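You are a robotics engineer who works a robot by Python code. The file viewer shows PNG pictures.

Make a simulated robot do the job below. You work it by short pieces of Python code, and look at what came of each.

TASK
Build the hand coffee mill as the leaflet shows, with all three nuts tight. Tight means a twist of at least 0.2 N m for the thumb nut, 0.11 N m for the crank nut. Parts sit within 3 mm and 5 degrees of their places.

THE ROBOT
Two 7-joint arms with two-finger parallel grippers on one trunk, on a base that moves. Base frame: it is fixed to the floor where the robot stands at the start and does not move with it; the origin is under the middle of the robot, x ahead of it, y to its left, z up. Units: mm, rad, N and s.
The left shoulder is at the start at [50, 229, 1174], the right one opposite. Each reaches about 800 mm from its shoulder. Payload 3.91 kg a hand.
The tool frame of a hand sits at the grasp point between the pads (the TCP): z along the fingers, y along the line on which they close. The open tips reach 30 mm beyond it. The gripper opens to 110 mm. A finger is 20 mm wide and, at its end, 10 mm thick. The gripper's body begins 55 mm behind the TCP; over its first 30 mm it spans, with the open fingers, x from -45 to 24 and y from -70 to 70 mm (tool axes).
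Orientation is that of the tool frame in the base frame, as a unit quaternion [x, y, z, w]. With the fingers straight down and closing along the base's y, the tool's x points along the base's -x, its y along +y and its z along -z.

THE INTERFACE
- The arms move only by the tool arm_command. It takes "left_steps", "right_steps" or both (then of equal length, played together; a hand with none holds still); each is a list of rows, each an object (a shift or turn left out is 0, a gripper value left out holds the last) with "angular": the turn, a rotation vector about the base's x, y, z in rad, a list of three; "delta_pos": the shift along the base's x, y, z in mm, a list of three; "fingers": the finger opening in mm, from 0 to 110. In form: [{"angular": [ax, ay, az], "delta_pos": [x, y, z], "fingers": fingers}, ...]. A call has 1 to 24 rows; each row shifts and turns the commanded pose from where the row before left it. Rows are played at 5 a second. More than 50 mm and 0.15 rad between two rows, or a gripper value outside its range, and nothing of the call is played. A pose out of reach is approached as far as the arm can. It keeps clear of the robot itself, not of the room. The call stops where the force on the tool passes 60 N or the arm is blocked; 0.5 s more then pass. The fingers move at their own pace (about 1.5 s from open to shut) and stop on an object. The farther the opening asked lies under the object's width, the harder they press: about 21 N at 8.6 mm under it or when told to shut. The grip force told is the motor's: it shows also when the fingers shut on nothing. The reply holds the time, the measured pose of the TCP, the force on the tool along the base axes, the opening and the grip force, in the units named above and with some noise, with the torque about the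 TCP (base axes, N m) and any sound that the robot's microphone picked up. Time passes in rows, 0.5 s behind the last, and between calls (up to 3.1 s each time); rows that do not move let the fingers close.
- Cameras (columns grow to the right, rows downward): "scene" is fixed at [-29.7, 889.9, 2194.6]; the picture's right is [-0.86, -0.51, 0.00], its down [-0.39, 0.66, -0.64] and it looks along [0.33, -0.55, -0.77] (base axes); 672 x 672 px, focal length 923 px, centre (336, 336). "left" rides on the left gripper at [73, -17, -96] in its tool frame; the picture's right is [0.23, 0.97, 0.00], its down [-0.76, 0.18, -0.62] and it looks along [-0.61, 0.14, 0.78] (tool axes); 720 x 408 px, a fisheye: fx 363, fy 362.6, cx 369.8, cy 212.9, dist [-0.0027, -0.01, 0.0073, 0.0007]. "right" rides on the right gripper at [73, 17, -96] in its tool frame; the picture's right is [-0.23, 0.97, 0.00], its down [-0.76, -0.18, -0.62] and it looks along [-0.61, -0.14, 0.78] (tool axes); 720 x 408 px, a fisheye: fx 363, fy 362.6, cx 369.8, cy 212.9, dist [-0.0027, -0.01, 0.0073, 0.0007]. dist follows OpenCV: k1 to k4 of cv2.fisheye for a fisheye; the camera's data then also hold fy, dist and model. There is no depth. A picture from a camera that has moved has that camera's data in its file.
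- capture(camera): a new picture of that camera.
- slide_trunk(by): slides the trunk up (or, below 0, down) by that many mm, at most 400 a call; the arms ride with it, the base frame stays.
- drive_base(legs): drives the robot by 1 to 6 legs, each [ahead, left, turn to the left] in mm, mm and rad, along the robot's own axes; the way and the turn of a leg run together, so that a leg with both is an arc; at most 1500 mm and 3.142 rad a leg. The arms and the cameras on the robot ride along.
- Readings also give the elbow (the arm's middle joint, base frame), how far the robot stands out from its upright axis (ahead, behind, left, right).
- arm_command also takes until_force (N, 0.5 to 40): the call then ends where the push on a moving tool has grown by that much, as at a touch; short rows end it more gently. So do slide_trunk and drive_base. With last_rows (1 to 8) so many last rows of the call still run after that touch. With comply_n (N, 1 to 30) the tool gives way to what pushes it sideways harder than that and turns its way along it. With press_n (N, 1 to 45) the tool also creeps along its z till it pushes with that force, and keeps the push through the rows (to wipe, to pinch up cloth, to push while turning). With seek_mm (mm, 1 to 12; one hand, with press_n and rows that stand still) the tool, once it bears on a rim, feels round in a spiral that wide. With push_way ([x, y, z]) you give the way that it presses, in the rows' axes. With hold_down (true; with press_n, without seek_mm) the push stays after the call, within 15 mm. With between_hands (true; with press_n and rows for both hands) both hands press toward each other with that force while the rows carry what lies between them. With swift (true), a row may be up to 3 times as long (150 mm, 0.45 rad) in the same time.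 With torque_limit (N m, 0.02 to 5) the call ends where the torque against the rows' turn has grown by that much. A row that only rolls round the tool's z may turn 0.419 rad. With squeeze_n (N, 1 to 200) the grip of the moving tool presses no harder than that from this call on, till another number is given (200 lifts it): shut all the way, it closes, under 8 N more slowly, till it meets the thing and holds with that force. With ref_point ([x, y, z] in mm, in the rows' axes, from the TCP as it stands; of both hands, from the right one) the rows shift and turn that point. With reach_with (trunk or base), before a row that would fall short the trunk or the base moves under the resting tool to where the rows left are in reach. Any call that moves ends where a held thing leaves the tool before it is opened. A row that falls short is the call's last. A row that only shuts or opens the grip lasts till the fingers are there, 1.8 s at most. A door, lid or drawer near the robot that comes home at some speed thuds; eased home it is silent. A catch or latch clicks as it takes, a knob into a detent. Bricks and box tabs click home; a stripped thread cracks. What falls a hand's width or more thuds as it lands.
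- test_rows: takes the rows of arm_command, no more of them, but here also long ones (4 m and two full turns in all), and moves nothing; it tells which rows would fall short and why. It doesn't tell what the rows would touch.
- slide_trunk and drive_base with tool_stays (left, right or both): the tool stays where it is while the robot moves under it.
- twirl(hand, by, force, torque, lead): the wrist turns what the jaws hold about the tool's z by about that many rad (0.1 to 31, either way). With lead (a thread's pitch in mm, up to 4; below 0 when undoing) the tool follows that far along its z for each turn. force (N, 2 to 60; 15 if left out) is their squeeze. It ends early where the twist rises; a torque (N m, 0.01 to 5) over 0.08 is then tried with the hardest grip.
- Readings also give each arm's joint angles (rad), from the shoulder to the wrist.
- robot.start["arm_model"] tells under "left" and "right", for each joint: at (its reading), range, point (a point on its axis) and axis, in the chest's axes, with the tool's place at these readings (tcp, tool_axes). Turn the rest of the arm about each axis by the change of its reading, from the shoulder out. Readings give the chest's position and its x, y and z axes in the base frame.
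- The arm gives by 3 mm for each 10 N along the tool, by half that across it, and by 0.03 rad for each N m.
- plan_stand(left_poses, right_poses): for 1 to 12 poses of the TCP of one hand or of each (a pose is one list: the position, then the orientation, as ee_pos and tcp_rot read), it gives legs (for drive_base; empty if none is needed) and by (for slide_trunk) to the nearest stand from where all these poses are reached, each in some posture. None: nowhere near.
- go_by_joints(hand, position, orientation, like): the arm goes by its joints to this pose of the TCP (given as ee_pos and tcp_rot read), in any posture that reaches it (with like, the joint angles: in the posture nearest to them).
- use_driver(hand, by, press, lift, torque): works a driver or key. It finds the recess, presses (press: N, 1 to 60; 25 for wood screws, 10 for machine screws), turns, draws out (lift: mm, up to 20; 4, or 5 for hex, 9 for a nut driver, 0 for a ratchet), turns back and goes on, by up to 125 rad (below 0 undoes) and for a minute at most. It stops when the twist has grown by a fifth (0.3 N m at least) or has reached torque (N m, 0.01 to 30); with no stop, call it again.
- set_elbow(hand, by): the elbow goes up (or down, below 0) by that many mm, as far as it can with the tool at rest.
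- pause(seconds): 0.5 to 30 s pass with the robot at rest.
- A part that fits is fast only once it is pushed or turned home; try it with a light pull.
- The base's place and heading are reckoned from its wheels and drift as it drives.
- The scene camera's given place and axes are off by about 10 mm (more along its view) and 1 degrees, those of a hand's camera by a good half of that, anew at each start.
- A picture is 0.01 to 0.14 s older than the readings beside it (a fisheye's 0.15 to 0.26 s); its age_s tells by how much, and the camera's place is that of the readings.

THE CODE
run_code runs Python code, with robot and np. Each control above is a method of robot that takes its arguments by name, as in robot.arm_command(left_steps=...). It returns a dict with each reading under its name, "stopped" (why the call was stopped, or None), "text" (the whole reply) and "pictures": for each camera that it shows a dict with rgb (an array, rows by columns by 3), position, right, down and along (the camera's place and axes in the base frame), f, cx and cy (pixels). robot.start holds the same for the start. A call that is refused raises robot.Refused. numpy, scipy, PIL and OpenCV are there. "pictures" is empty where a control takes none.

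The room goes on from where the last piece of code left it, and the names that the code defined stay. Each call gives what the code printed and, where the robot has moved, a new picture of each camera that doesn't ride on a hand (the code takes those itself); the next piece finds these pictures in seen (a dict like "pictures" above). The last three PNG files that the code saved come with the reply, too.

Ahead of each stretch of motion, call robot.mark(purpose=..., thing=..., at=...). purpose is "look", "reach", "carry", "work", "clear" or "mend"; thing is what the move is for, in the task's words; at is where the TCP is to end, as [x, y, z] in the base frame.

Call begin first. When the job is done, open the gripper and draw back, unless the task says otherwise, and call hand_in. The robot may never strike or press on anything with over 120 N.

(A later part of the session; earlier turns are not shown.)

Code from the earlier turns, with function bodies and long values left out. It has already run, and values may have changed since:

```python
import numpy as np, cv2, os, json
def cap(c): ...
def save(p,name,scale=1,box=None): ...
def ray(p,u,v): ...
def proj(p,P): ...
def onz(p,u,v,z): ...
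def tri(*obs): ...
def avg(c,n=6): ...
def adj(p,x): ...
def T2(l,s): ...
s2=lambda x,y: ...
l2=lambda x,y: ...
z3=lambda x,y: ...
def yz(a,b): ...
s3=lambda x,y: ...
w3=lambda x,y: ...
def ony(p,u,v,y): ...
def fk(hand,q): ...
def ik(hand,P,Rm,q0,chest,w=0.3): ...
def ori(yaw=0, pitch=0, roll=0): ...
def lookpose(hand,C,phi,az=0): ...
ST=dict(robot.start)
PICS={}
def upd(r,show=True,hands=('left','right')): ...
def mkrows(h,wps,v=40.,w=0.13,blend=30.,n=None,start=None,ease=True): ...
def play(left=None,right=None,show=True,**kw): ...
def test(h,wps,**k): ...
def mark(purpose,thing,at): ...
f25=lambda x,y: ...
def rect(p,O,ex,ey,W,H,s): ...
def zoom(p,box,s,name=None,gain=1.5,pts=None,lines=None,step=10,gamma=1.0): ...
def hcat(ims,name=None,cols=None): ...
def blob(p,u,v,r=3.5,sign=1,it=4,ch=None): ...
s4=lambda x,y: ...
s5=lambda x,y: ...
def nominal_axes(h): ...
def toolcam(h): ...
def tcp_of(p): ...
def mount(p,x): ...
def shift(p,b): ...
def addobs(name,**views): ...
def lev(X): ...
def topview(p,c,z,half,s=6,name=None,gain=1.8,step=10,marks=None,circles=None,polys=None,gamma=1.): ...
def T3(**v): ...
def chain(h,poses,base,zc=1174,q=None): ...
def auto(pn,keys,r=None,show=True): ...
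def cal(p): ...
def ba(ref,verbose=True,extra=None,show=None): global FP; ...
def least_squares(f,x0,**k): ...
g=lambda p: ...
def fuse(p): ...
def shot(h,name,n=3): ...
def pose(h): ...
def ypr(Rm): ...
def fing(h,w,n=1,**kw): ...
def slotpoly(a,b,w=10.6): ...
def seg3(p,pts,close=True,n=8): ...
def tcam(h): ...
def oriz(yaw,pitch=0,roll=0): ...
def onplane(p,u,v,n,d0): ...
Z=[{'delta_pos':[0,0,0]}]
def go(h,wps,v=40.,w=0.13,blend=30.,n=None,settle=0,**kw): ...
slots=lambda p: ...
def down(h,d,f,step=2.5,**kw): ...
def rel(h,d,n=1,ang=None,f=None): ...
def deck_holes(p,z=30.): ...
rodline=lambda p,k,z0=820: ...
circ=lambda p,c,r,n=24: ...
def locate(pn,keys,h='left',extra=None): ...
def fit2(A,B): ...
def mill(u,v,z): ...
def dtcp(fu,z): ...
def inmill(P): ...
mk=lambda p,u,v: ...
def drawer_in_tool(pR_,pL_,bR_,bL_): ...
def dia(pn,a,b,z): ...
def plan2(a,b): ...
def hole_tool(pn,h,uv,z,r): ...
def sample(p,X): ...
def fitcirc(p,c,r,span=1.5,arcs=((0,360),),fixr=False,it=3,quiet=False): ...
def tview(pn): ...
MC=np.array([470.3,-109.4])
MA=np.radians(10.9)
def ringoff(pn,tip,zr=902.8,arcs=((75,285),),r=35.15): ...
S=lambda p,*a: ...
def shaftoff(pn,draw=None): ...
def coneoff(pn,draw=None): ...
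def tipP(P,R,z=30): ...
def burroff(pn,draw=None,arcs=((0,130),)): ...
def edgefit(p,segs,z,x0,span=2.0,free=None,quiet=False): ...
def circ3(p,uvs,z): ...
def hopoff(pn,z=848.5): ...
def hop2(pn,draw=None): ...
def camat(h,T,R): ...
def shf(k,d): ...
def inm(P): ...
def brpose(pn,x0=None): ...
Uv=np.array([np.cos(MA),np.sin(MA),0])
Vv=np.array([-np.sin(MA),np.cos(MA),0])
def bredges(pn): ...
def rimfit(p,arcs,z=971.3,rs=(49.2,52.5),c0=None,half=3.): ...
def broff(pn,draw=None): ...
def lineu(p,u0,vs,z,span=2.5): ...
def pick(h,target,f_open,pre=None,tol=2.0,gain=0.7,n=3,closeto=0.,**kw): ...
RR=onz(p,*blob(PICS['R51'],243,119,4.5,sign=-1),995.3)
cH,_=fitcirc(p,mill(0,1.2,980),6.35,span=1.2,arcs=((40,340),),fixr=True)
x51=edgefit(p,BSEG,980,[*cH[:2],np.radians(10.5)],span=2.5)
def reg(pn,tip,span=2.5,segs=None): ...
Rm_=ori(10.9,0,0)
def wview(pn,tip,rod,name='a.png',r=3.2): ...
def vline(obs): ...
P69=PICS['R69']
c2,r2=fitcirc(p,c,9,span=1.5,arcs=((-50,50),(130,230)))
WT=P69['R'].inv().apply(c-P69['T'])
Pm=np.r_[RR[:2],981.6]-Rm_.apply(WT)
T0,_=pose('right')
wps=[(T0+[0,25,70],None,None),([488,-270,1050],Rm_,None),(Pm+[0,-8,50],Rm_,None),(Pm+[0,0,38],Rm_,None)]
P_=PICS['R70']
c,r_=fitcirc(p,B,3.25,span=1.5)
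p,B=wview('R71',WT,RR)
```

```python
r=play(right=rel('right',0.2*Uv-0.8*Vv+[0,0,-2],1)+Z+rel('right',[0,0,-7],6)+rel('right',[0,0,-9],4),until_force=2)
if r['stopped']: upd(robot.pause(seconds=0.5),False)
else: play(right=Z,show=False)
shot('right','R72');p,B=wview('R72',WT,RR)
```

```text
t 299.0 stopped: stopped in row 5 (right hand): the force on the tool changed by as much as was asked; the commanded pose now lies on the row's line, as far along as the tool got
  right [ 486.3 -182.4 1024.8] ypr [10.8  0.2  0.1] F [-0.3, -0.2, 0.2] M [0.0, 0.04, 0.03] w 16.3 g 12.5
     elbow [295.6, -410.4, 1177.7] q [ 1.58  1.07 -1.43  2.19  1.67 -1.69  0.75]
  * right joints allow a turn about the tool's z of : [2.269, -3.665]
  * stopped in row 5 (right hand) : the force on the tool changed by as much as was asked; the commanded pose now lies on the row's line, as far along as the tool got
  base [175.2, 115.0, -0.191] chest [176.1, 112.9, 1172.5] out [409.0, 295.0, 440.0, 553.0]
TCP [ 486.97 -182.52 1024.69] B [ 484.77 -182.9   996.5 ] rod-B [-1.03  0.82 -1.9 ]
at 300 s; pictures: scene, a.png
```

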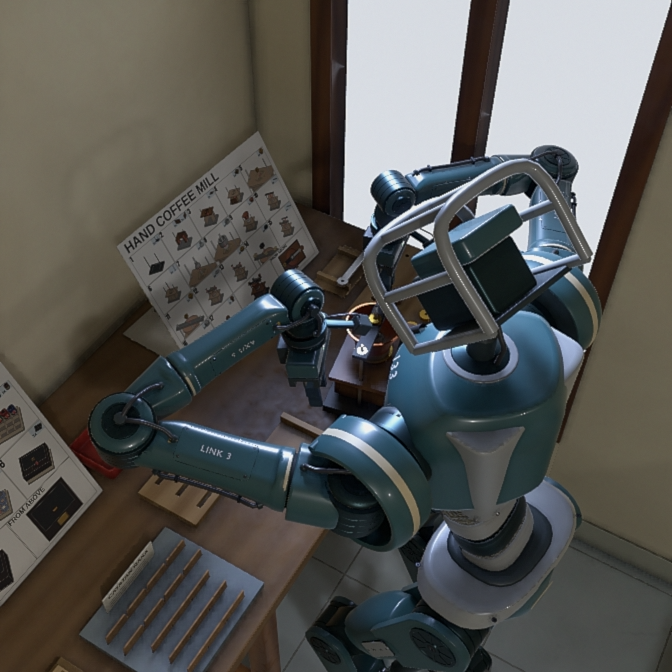

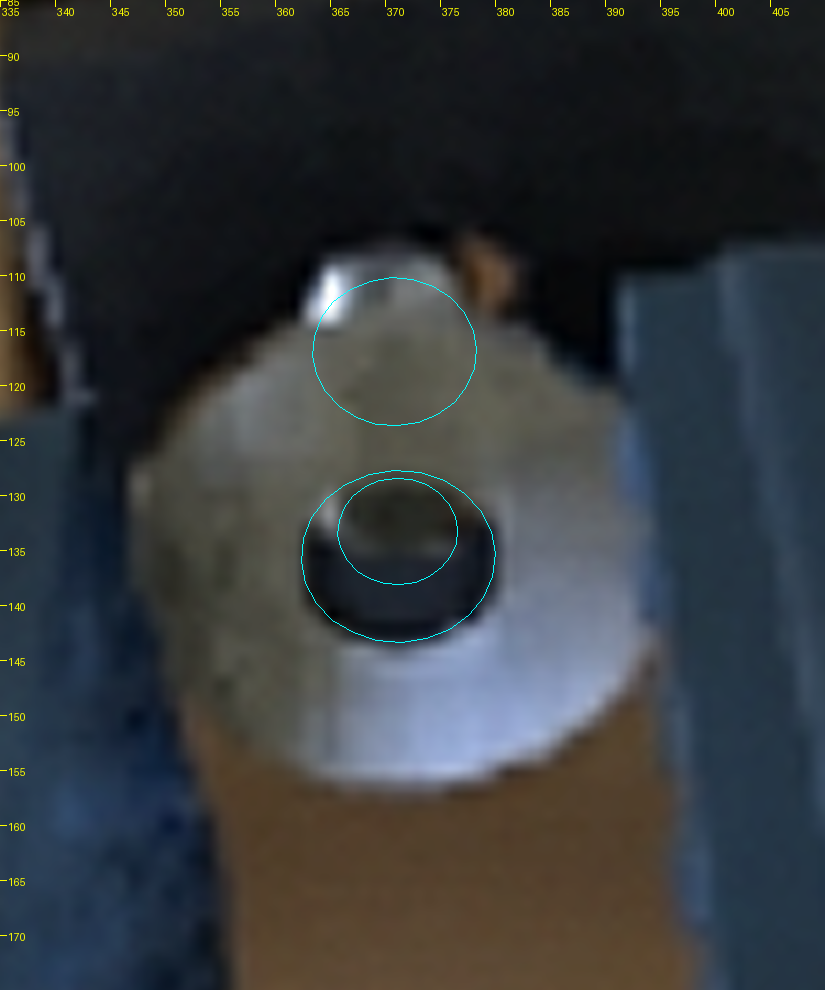

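```python
r=play(right=rel('right',-1.2*Uv,2)+Z+rel('right',[0,0,-6],5)+rel('right',[0,0,-6],3),until_force=2.5)
if r['stopped']: upd(robot.pause(seconds=0.5),False)
else: play(right=Z,show=False)
shot('right','R73');p,B=wview('R73',WT,RR)
```

```text
t 301.4 stopped: stopped in row 7 (right hand): the force on the tool changed by as much as was asked; the commanded pose now lies on the row's line, as far along as the tool got
  right [ 485.4 -182.1 1021.9] ypr [10.8  0.2  0.1] F [-0.2, 0.4, -0.5] M [0.01, 0.01, 0.0] w 16.3 g 12.0
     elbow [292.7, -411.9, 1175.8] q [ 1.58  1.07 -1.43  2.2   1.67 -1.69  0.75]
  * right joints allow a turn about the tool's z of : [2.269, -3.665]
  * stopped in row 7 (right hand) : the force on the tool changed by as much as was asked; the commanded pose now lies on the row's line, as far along as the tool got
  base [175.2, 115.0, -0.191] chest [176.1, 112.9, 1172.5] out [408.0, 295.0, 440.0, 554.0]
TCP [ 485.88 -182.48 1022.29] B [ 483.68 -182.87  994.1 ] rod-B [0.07 0.79 0.5 ]
at 302 s; pictures: scene, a.png
```

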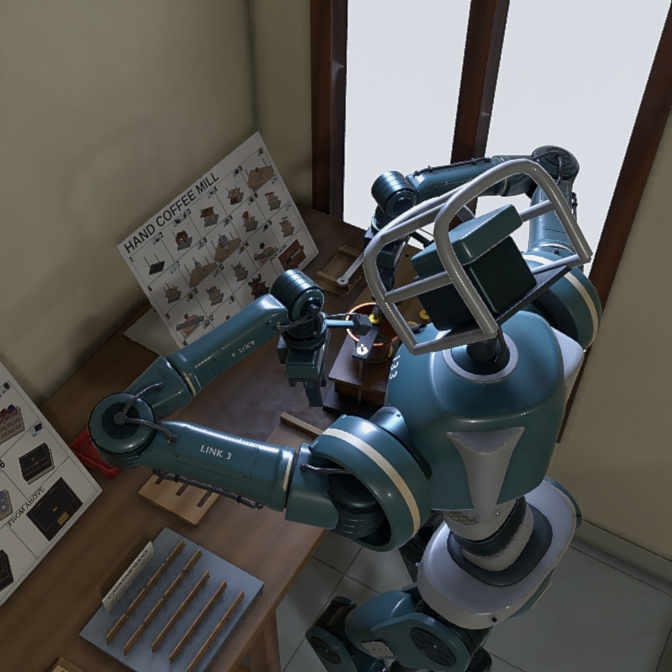

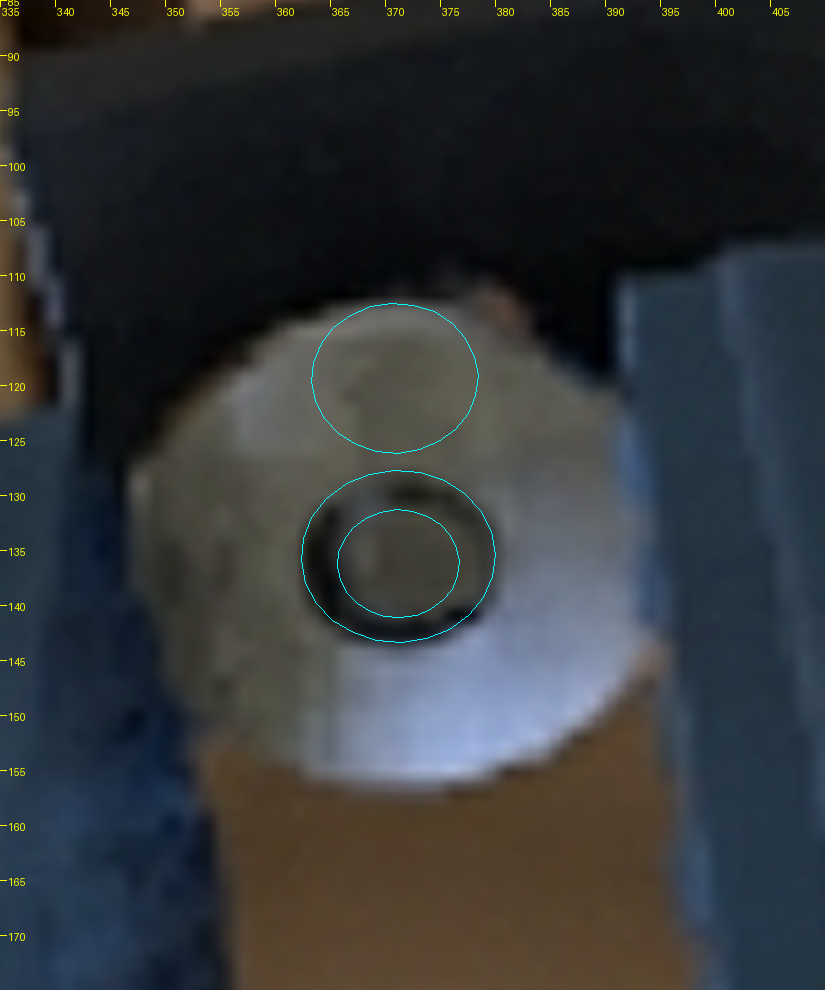

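```python
r=play(right=rel('right',0.5*Vv+[0,0,-1],2)+rel('right',[0,0,-4],4),press_n=2)
shot('right','R74');p,B=wview('R74',WT,RR)
```

```text
t 303.5 stopped: None
  right [ 485.1 -182.1 1012.5] ypr [10.8  0.2  0.1] F [-0.2, 1.4, -0.2] M [-0.01, -0.02, -0.03] w 16.3 g 12.0
     elbow [296.1, -412.7, 1171.0] q [ 1.56  1.08 -1.44  2.2   1.64 -1.67  0.75]
  * right joints allow a turn about the tool's z of : [2.269, -3.665]
  base [175.2, 115.0, -0.191] chest [176.1, 112.9, 1172.5] out [408.0, 295.0, 440.0, 554.0]
TCP [ 486.12 -182.8  1012.78] B [ 483.93 -183.18  984.58] rod-B [-0.19  1.11 10.02]
at 303 s; pictures: scene, a.png
```

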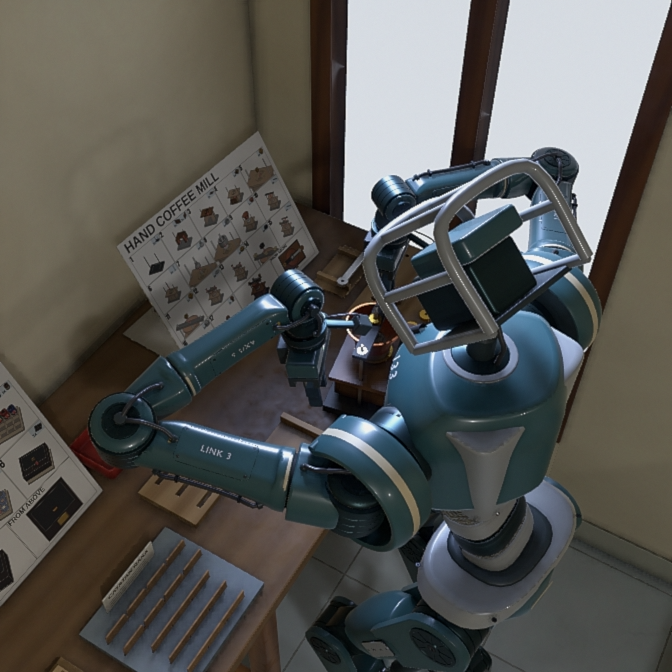

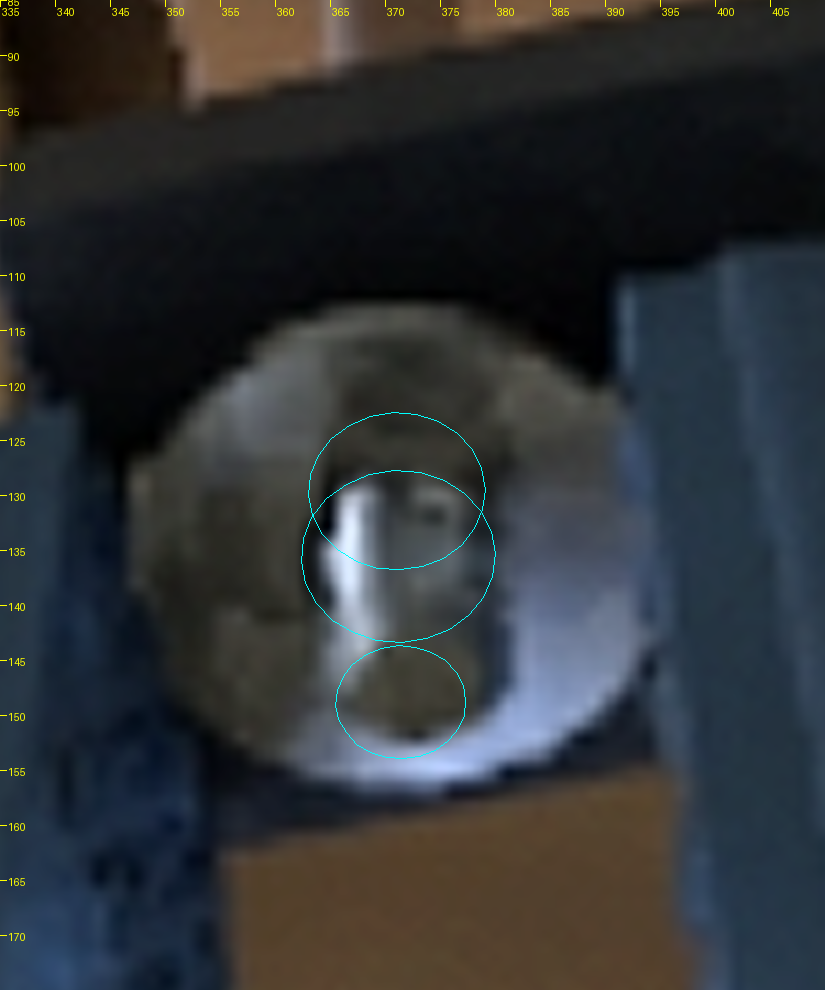

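```python
mark('clear','second washer',pose('right')[0]+[0,0,40])
play(right=rel('right',[0,0,-1.8],1)+[{'fingers':28.}]+Z,show=False,squeeze_n=200)
shot('right','R75',n=1)
T0,R0=pose('right')
N2=np.array([452.9,-304.8,827.2]);Rn=ori(90,0,0);Pn=np.r_[N2[:2],849.]
mark('reach','first thumb nut',Pn)
wps=[(T0+[0,0,32],None,40),([470,-290,1030],ori(45,0,0),40),(Pn+[0,0,80],Rn,40),(Pn+[0,0,32],Rn,40)]
go('right',wps,settle=2)
shot('right','R76');p=cal('R76')
c,r_=fitcirc(p,N2,3.0,span=2.);c2,r2=fitcirc(p,c,13.3,span=1.5);print(PICS['R76']['T'])
zoom(p,(0,0,720,408),2,name='a.png',gain=1.3,step=50,lines=[circ(p,c,r_),circ(p,c2,r2),circ(p,[c2[0],c2[1],816.8],r2)])
zoom(cal('R75'),(320,85,425,185),7,name='b.png',gain=2.5)
```

```text
t 307.7 stopped: None
  right [ 451.4 -304.4  882.6] ypr [89.8  0.   0.2] F [-0.7, 0.0, -1.2] M [0.01, 0.02, -0.01] w 40.2 g 0.1
     elbow [189.8, -431.1, 1148.0] q [ 1.22  1.41 -1.53  2.09  1.37 -1.33 -1.06]
  * left_mean force : [0.1, -0.14, 0.27]
  * right_mean force : [0.17, -0.38, -0.35]
  * right joints allow a turn about the tool's z of : [4.014, -1.92]
  base [175.2, 115.0, -0.191] chest [176.0, 112.9, 1172.5] out [410.0, 295.0, 440.0, 594.0]
circle [ 451.5  -303.29  827.2 ] r 3.19 n 90 med 0.05
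circle [ 451.49 -303.36  827.2 ] r 13.31 n 90 med 0.12
[ 451.5  -304.9   882.67]
at 308 s; pictures: scene, a.png, b.png
```

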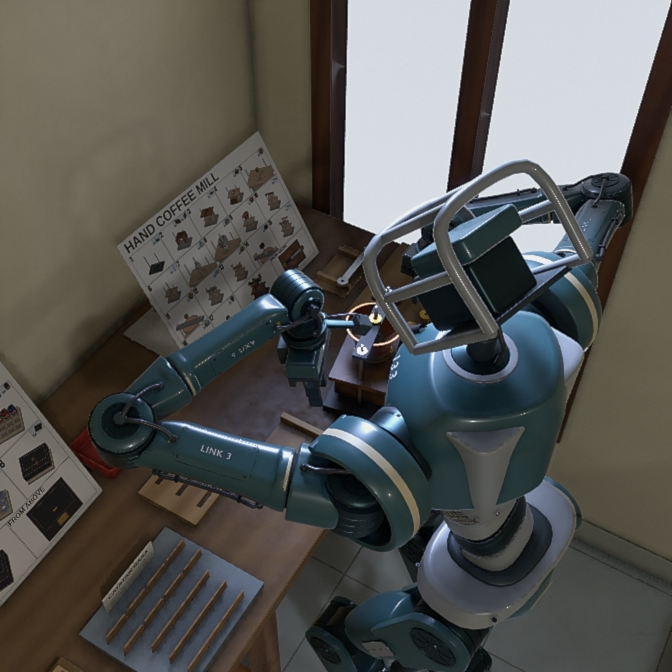

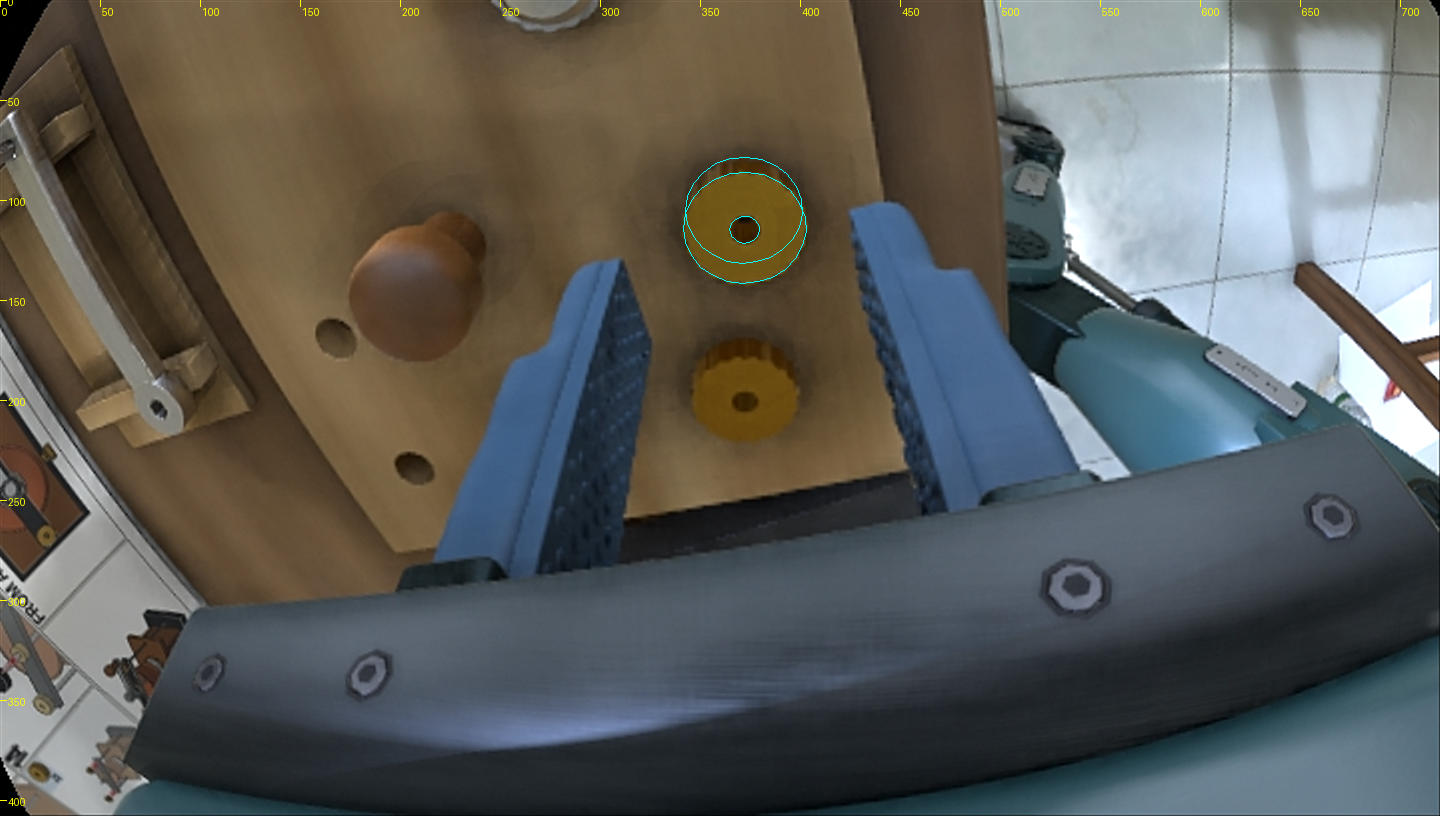

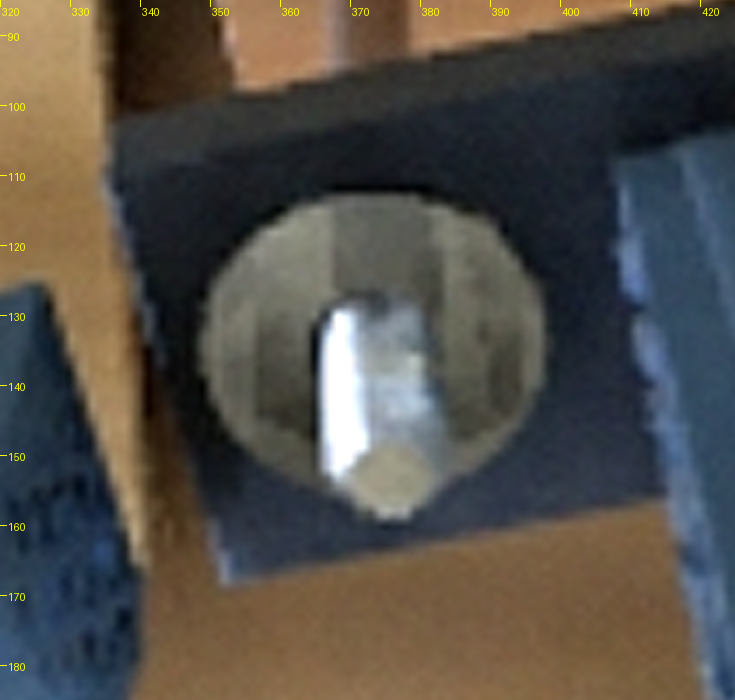

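```python
def nutin(pn,guess,z,r=3.2,span=2.0,draw=None,ro=13.3):
    p=cal(pn);P_=PICS[pn];c,r_=fitcirc(p,np.r_[guess[:2],z],r,span=span);t=P_['R'].inv().apply(c-P_['T']);print('TCP',P_['T'],'in tool',t)
    if draw: zoom(p,(300,80,450,220),6,name=draw,gain=1.8,lines=[circ(p,c,r_),circ(p,c,ro)])
    return c,t
play(right=rel('right',[0,0.8,-32.5],3,f=36)+Z*2)
shot('right','R77');c,t=nutin('R77',[451.5,-303.3],827.2)
```

```text
t 308.8 stopped: None
  right [ 453.4 -303.4  848.9] ypr [90.2 -0.2  0.3] F [-0.3, 0.6, -0.1] M [0.01, -0.01, -0.04] w 36.5 g 0.1
     elbow [204.1, -428.7, 1142.4] q [ 1.18  1.36 -1.61  2.04  1.31 -1.24 -1.04]
  * left_mean force : [0.26, 0.2, -0.28]
  * right_mean force : [0.25, -0.24, -0.01]
  * right joints allow a turn about the tool's z of : [4.014, -1.92]
  base [175.2, 115.0, -0.191] chest [175.5, 113.3, 1173.6] out [411.0, 295.0, 440.0, 590.0]
circle [ 450.99 -304.23  827.2 ] r 3.19 n 90 med 0.05
TCP [ 453.24 -303.36  848.27] in tool [ 0.93  2.17 21.08]
at 309 s; pictures: scene
```

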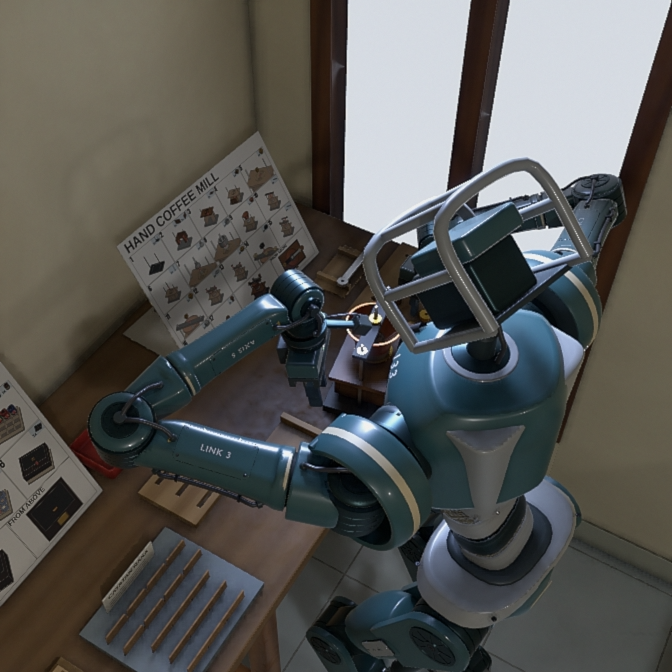

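```python
play(right=rel('right',[-2.0,-0.9,0.6],1)+Z+[{'fingers':0.}]+Z,squeeze_n=200)
shot('right','R78');c,NT=nutin('R78',c,827.2,draw='a.png')
```

```text
t 309.9 stopped: None
  right [ 452.  -304.6  849.6] ypr [90.2 -0.1  0.2] F [-0.3, 0.5, 0.5] M [-0.02, 0.0, -0.02] w 26.0 g 20.6
     elbow [200.8, -431.3, 1140.9] q [ 1.18  1.37 -1.61  2.04  1.31 -1.24 -1.05]
  * left_mean force : [0.01, -0.27, 0.03]
  * right_mean force : [0.31, -0.2, 0.17]
  * right joints allow a turn about the tool's z of : [4.014, -1.92]
  base [175.2, 115.0, -0.191] chest [175.6, 113.3, 1173.6] out [409.0, 295.0, 440.0, 591.0]
circle [ 452.   -304.09  827.2 ] r 3.21 n 90 med 0.07
TCP [ 451.98 -304.58  849.74] in tool [-0.48 -0.11 22.54]
at 310 s; pictures: scene, a.png
```

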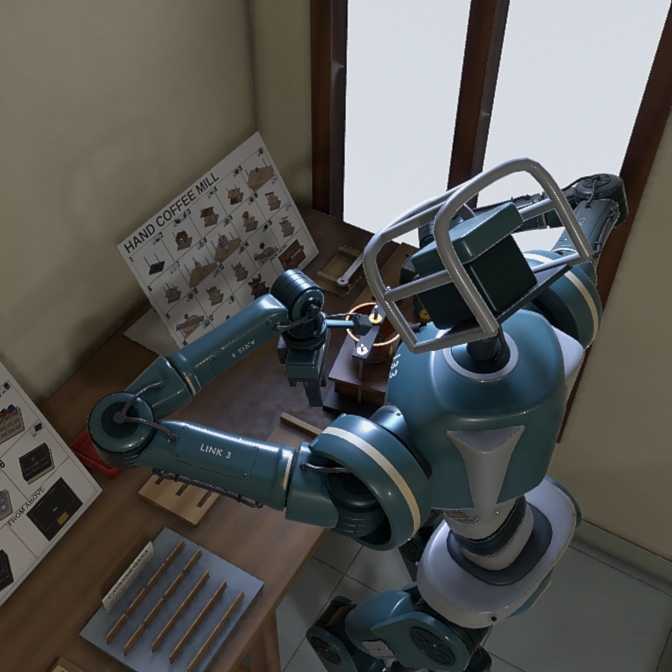

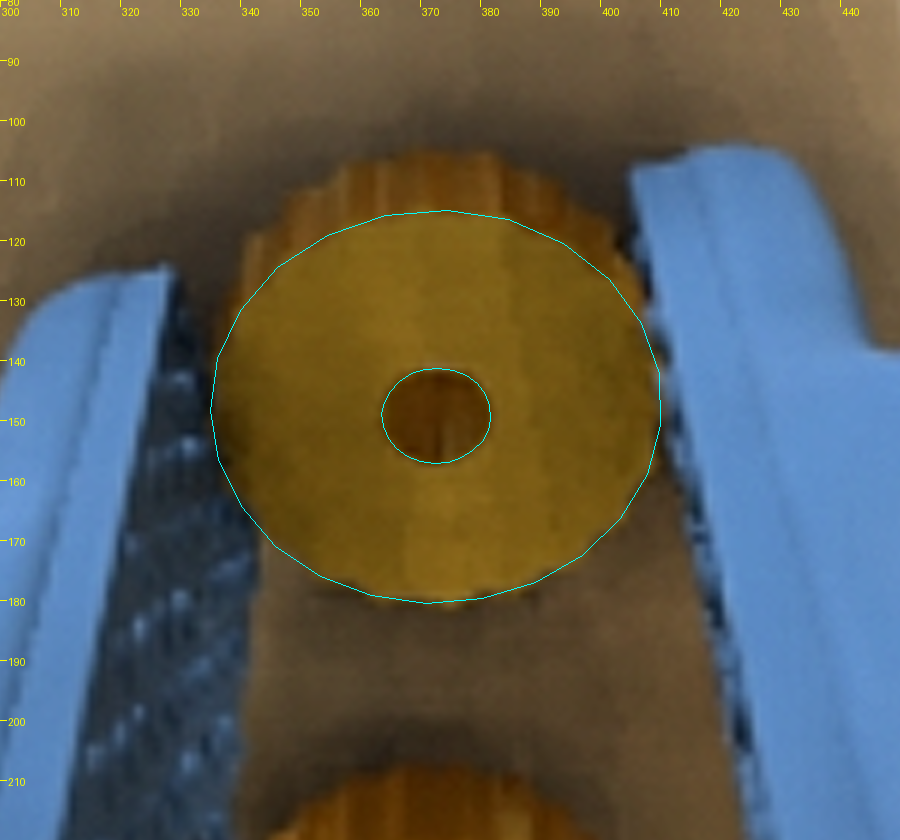

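```python
RR=np.array([483.9,-182.9,994.6]);Rn=ori(100.9,0,0)
Pm=RR+[0,0,10.2]-Rn.apply(NT);print(Pm)
T0,_=pose('right')
mark('carry','first thumb nut',Pm)
wps=[(T0+[0,0,70],None,None),([470,-270,1060],Rn,None),(Pm+[0,-10,58],Rn,None),(Pm+[0,0,46],Rn,None)]
go('right',wps,settle=2)
shot('right','R79');p=cal('R79');P_=PICS['R79'];B=P_['T']+P_['R'].apply(NT);print(P_['T'],B)
zoom(p,(270,20,470,260),4,name='b.png',gain=1.8,lines=[circ(p,B,3.2),circ(p,RR,2),circ(p,np.r_[RR[:2],981.6],9),circ(p,np.r_[cH[:2],988.2],11)])
```

```text
[ 483.89 -183.39 1027.34]
t 312.3 stopped: None
  right [ 483.1 -184.3 1072. ] ypr [100.6   0.1  -0.2] F [0.1, -0.9, -0.7] M [0.05, 0.03, 0.01] w 26.0 g 21.4
     elbow [297.1, -408.2, 1188.3] q [ 1.66  1.06 -1.33  2.17  1.78 -1.8  -0.81]
  * left_mean force : [-0.07, -0.03, 0.07]
  * right_mean force : [0.05, 0.44, -0.56]
  * right joints allow a turn about the tool's z of : [3.84, -2.094]
  base [175.2, 115.0, -0.191] chest [176.4, 113.3, 1171.2] out [418.0, 295.0, 440.0, 554.0]
[ 482.98 -184.66 1071.67] [ 483.12 -184.19 1049.14]
at 312 s; pictures: scene, b.png
```

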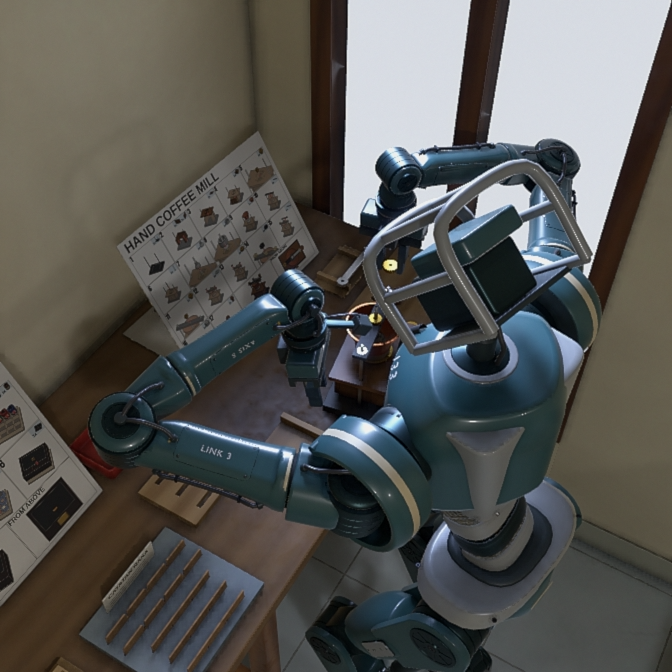

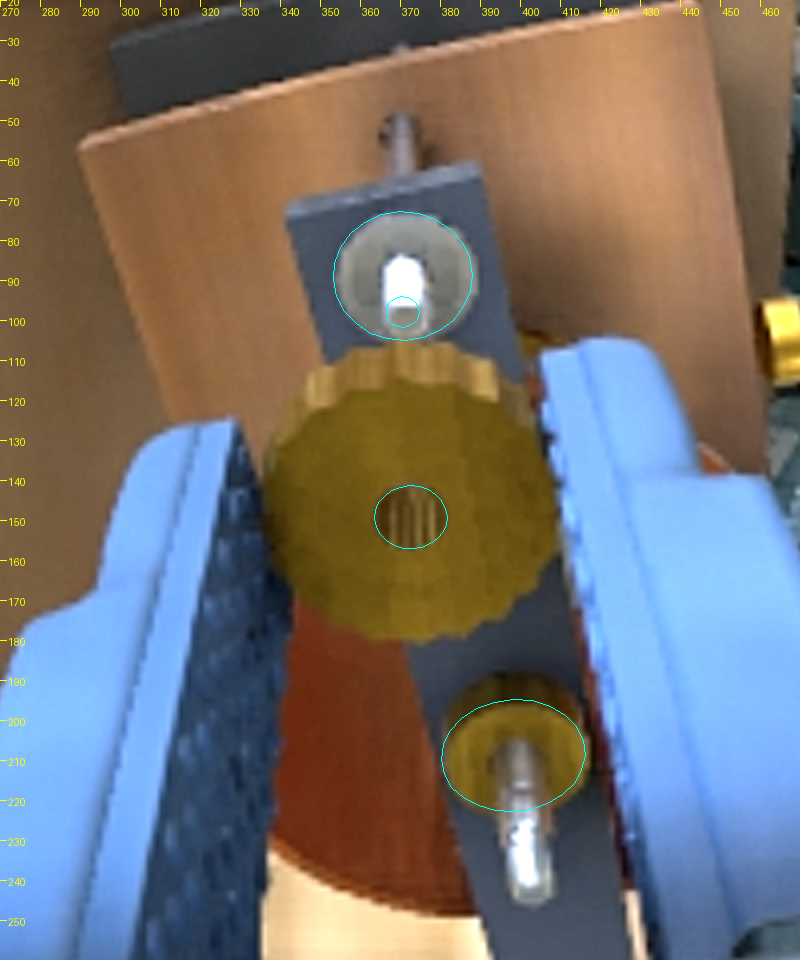

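```python
p=cal('R79')
zoom(p,(350,70,392,112),16,name='a.png',gain=1.5,step=5,lines=[circ(p,onz(p,371.1,99.8,994.6),2)])
RR=onz(p,371.1,99.8,994.6);cw,_=fitcirc(p,np.r_[RR[:2],981.6],9,span=1.5,arcs=((140,400),));print(RR,cw)
DS_R=[((55,-88.5),(12,-88.5)),((-12,-88.5),(-55,-88.5)),((58.5,-85),(58.5,-50)),((-58.5,-50),(-58.5,-85))]
xd=edgefit(p,DS_R,899.3,[*MC,MA])
BS_R=[((10,-87.5),(-10,-87.5)),((13.1,-86),(13.1,-70)),((-13.1,-70),(-13.1,-86)),((13.1,-30),(13.1,10))]
xb=edgefit(p,BS_R,980,x51)
def tolocal(x,P): c,s=np.cos(x[2]),np.sin(x[2]);d=np.array(P[:2])-x[:2];return np.array([c*d[0]+s*d[1],-s*d[0]+c*d[1],P[2]])
def toworld(x,L): c,s=np.cos(x[2]),np.sin(x[2]);return np.array([x[0]+c*L[0]-s*L[1],x[1]+s*L[0]+c*L[1],L[2]])
RRd=tolocal(xd,RR);RRb=tolocal(xb,RR);print(RRd,RRb)
B=PICS['R79']['T']+PICS['R79']['R'].apply(NT);print(RR-B)
play(right=rel('right',[0,0.4,-33],3)+rel('right',[0,0,-8],2)+Z*2)
shot('right','R80');p=cal('R80');P_=PICS['R80'];B=P_['T']+P_['R'].apply(NT)
x=edgefit(p,DS_R,899.3,xd);print('TCP',P_['T'],'rod-B deck',toworld(x,RRd)-B,'readings',RR-B)
zoom(p,(270,20,470,260),4,name='b.png',gain=1.8,lines=[circ(p,B,3.2),circ(p,toworld(x,RRd),2),seg3(p,[toworld(xb,[a,b,980]) for a,b in ((13.1,-87.5),(-13.1,-87.5),(-13.1,20),(13.1,20))])])
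```

```text
circle [ 483.37 -182.65  981.6 ] r 9.16 n 65 med 0.10
[ 483.73 -181.94  994.6 ] [ 483.37 -182.65  981.6 ]
fit [ 470.59 -109.98] yaw 11.05 res [-0.01, 0.01, -0.57, -0.31]
fit [ 469.85 -107.48] yaw 10.59 res [0.01, -0.11, -0.29, 0.07]
[ -0.91 -73.15 994.6 ] [ -0.05 -75.75 994.6 ]
[  0.61   2.25 -54.54]
t 313.8 stopped: None
  right [ 482.6 -183.1 1031.3] ypr [100.6   0.1  -0.2] F [0.8, -0.9, 0.9] M [0.0, 0.0, -0.03] w 26.0 g 21.2
     elbow [289.8, -413.0, 1173.5] q [ 1.57  1.08 -1.38  2.21  1.68 -1.72 -0.81]
  * left_mean force : [-0.05, 0.21, 0.27]
  * right_mean force : [-0.21, 0.48, -0.33]
  * right joints allow a turn about the tool's z of : [3.84, -2.094]
  base [175.2, 115.0, -0.191] chest [176.5, 113.3, 1171.2] out [417.0, 295.0, 440.0, 556.0]
fit [ 470.66 -110.11] yaw 11.01 res [-0.0, 0.0, -0.43, -0.27]
TCP [ 483.05 -183.2  1031.76] rod-B deck [  0.55   0.61 -14.63] readings [  0.53   0.76 -14.63]
at 314 s; pictures: scene, a.png, b.png
```

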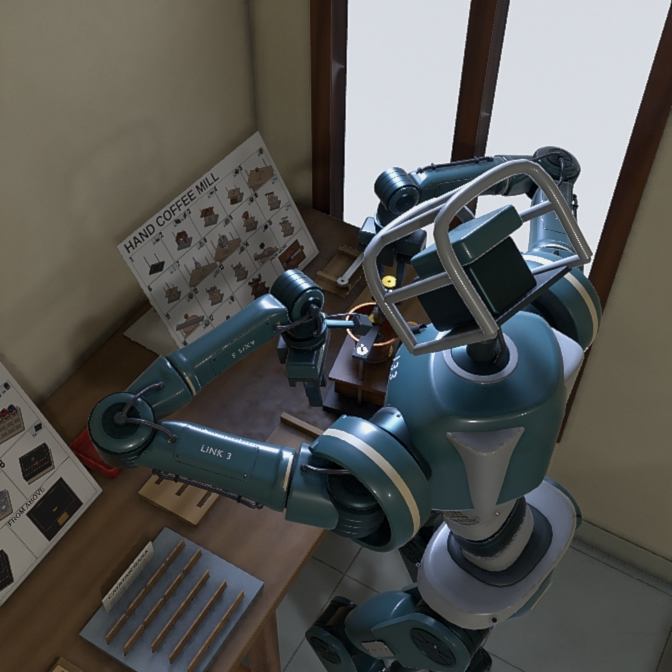

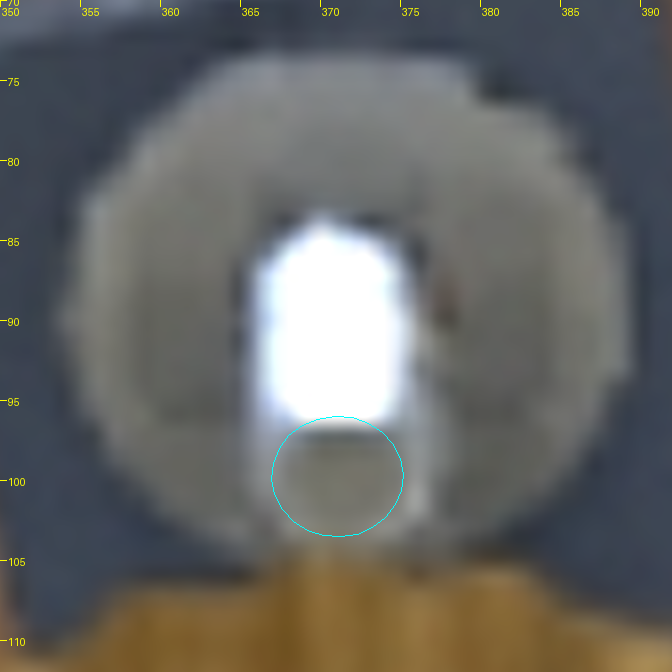

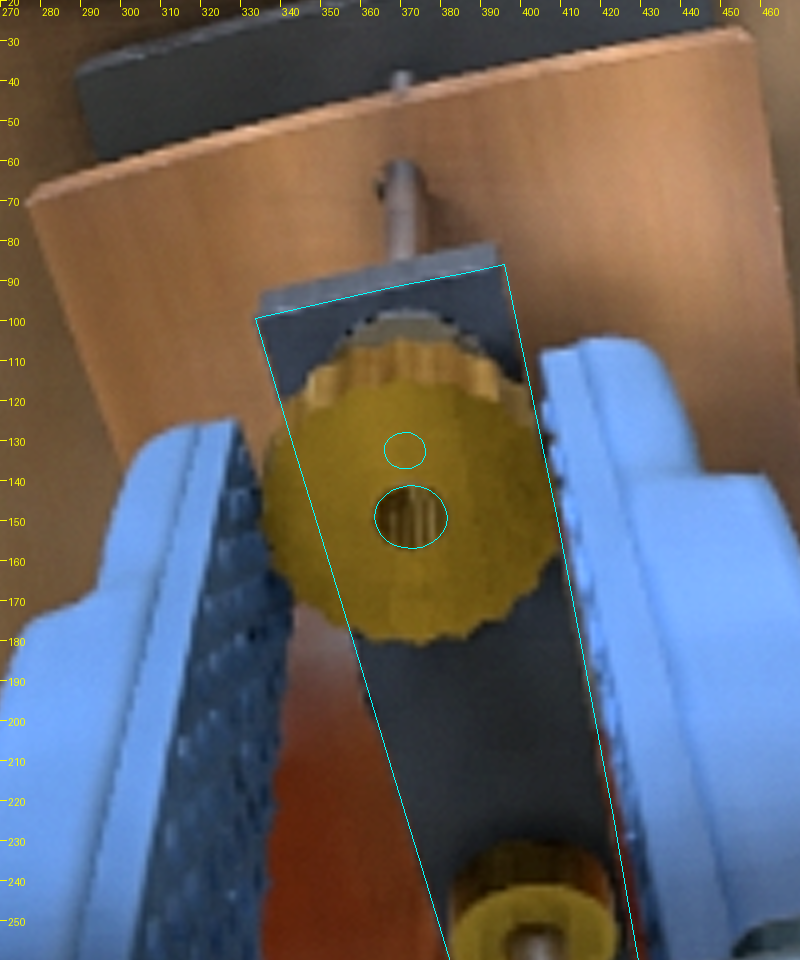

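```python
r=play(right=rel('right',[0.4,0.3,-2],1)+rel('right',[0,0,-9],8),until_force=2.5)
r=play(right=Z*3,press_n=3)
shot('right','R81');p=cal('R81');P_=PICS['R81'];B=P_['T']+P_['R'].apply(NT)
x=edgefit(p,DS_R,899.3,xd);print('TCP',P_['T'],'rod-B deck',toworld(x,RRd)-B,'readings',RR-B)
c,t=nutin('R81',B,B[2])
```

```text
t 315.3 stopped: stopped in row 5 (right hand): the force on the tool changed by as much as was asked; the commanded pose now lies on the row's line, as far along as the tool got
  right [ 482.5 -182.7 1027.5] ypr [100.6   0.1  -0.2] F [0.1, -0.7, -0.7] M [0.01, 0.03, 0.03] w 26.0 g 20.9
     elbow [290.6, -413.7, 1174.6] q [ 1.56  1.08 -1.38  2.21  1.67 -1.71 -0.81]
  * right joints allow a turn about the tool's z of : [3.84, -2.094]
  * stopped in row 5 (right hand) : the force on the tool changed by as much as was asked; the commanded pose now lies on the row's line, as far along as the tool got
  base [175.2, 115.0, -0.191] chest [176.5, 113.3, 1171.2] out [418.0, 295.0, 440.0, 555.0]
t 316.2 stopped: None
  right [ 483.1 -181.8 1023.8] ypr [100.6   0.1  -0.2] F [0.4, -0.8, -0.7] M [0.0, -0.01, -0.02] w 26.0 g 21.1
     elbow [295.4, -412.3, 1169.3] q [ 1.55  1.08 -1.39  2.21  1.66 -1.71 -0.81]
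  * left_mean force : [0.11, -0.17, -0.17]
  * right_mean force : [-0.31, 0.2, -0.39]
  * right joints allow a turn about the tool's z of : [3.84, -2.094]
  base [175.2, 115.0, -0.191] chest [176.5, 113.3, 1171.2] out [418.0, 295.0, 440.0, 555.0]
fit [ 471.02 -110.12] yaw 11.06 res [0.01, -0.06, -0.72, -0.08]
TCP [ 483.74 -181.95 1023.98] rod-B deck [ 0.31 -0.61 -6.84] readings [-0.13 -0.46 -6.84]
circle [ 484.34 -181.82 1001.44] r 2.70 n 90 med 0.13
TCP [ 483.74 -181.95 1023.98] in tool [-0.06 -0.52 22.54]
at 316 s; pictures: scene
```

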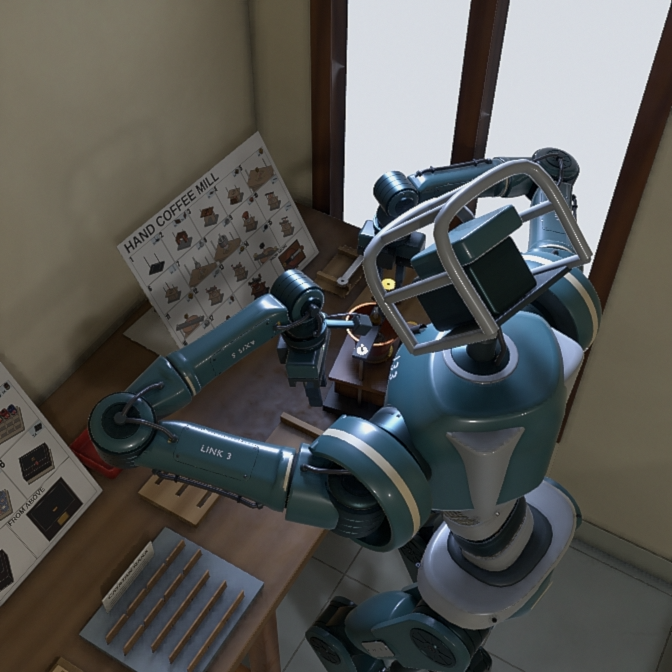

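```python
mark('work','first thumb nut',np.r_[RR[:2],1014.])
r=play(right=Z*3,press_n=3)
shot('right','R82');P_=PICS['R82'];print(P_['T']);print(r['text'])
```

```text
t 317.3 stopped: None
  right [ 483.5 -182.7 1021.6] ypr [100.6   0.1  -0.2] F [-0.3, 0.5, -0.1] M [0.02, 0.02, 0.02] w 26.0 g 21.1
     elbow [293.0, -411.8, 1169.1] q [ 1.54  1.08 -1.39  2.21  1.65 -1.7  -0.81]
  * left_mean force : [-0.2, -0.03, 0.12]
  * right_mean force : [0.05, 0.11, -0.23]
  * right joints allow a turn about the tool's z of : [3.84, -2.094]
  base [175.2, 115.0, -0.191] chest [176.5, 113.3, 1171.2] out [418.0, 295.0, 440.0, 555.0]
[ 483.98 -182.4  1021.55]
t: 317.3
left_ee_pos: [448.5, 130.1, 1074.6]
left_tcp_rot: [-0.193, 0.979, -0.012, -0.067]
left_contact_force: [0.4, 0.3, -0.1]
left_mean force: [-0.2, -0.03, 0.12]
left_moment: [0.01, -0.01, 0.0]
left_grip_width: 29.1
left_grasp_force: 0.1
left_joint angles: [1.721, 0.562, -1.36, 2.274, -1.18, 1.616, -0.806]
left_elbow: [562.1, 423.8, 1216.7]
right_ee_pos: [483.5, -182.7, 1021.6]
right_tcp_rot: [0.769, -0.639, 0.002, -0.001]
right_contact_force: [-0.3, 0.5, -0.1]
right_mean force: [0.05, 0.11, -0.23]
right_moment: [0.02, 0.02, 0.02]
right_grip_width: 26.0
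right_grasp_force: 21.1
right_joint angles: [1.545, 1.079, -1.391, 2.213, 1.649, -1.702, -0.81]
right_elbow: [293.0, -411.8, 1169.1]
right joints allow a turn about the tool's z of: [3.84, -2.094]
trunk travel left (down, up): [-390.0, 113.0]
robot x, y, heading: [175.2, 115.0, -0.191]
stands out: [418.0, 295.0, 440.0, 555.0]
chest position: [176.5, 113.3, 1171.2]
chest axes: [[0.9816, -0.1908, 0.0], [0.1908, 0.9816, 0.0], [0.0, 0.0, 1.0]]
at 317 s; pictures: scene
```

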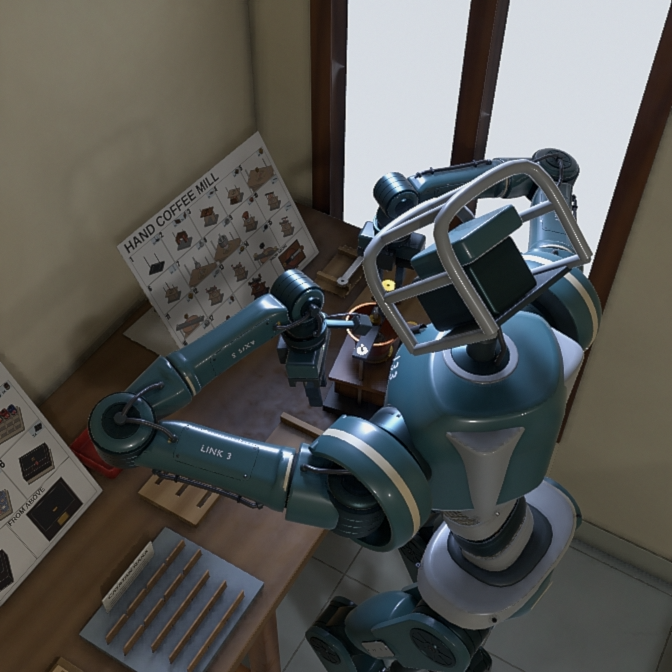

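```python
r=play(right=rel('right',[0,0,-9],8),until_force=3)
r=play(right=Z*3,press_n=4)
shot('right','R83');P_=PICS['R83'];print(P_['T'],P_['T'][2]-32.7)
p=cal('R83');zoom(p,(290,60,460,230),5,name='b.png',gain=1.8)
```

```text
t 318.5 stopped: stopped in row 4 (right hand): the force on the tool changed by as much as was asked; the commanded pose now lies on the row's line, as far along as the tool got
  right [ 483.  -181.9 1019.4] ypr [100.6   0.1  -0.2] F [-0.5, 0.4, -0.2] M [0.01, 0.01, 0.01] w 26.0 g 21.1
     elbow [290.7, -411.2, 1167.3] q [ 1.54  1.08 -1.39  2.21  1.65 -1.7  -0.81]
  * right joints allow a turn about the tool's z of : [3.84, -2.094]
  * stopped in row 4 (right hand) : the force on the tool changed by as much as was asked; the commanded pose now lies on the row's line, as far along as the tool got
  base [175.2, 115.0, -0.191] chest [176.5, 113.3, 1171.2] out [418.0, 295.0, 440.0, 555.0]
t 319.2 stopped: None
  right [ 483.  -181.9 1019.4] ypr [100.6   0.1  -0.2] F [-0.9, -0.5, 4.9] M [0.02, 0.07, 0.03] w 26.0 g 21.4
     elbow [290.7, -411.2, 1167.3] q [ 1.54  1.08 -1.39  2.21  1.64 -1.7  -0.81]
  * left_mean force : [0.16, 0.12, 0.01]
  * right_mean force : [0.05, 0.07, 2.73]
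  * right joints allow a turn about the tool's z of : [3.84, -2.094]
  base [175.2, 115.0, -0.191] chest [176.2, 113.5, 1171.3] out [418.0, 295.0, 440.0, 555.0]
[ 483.27 -181.89 1019.22] 986.5167316811101
at 319 s; pictures: scene, b.png
```

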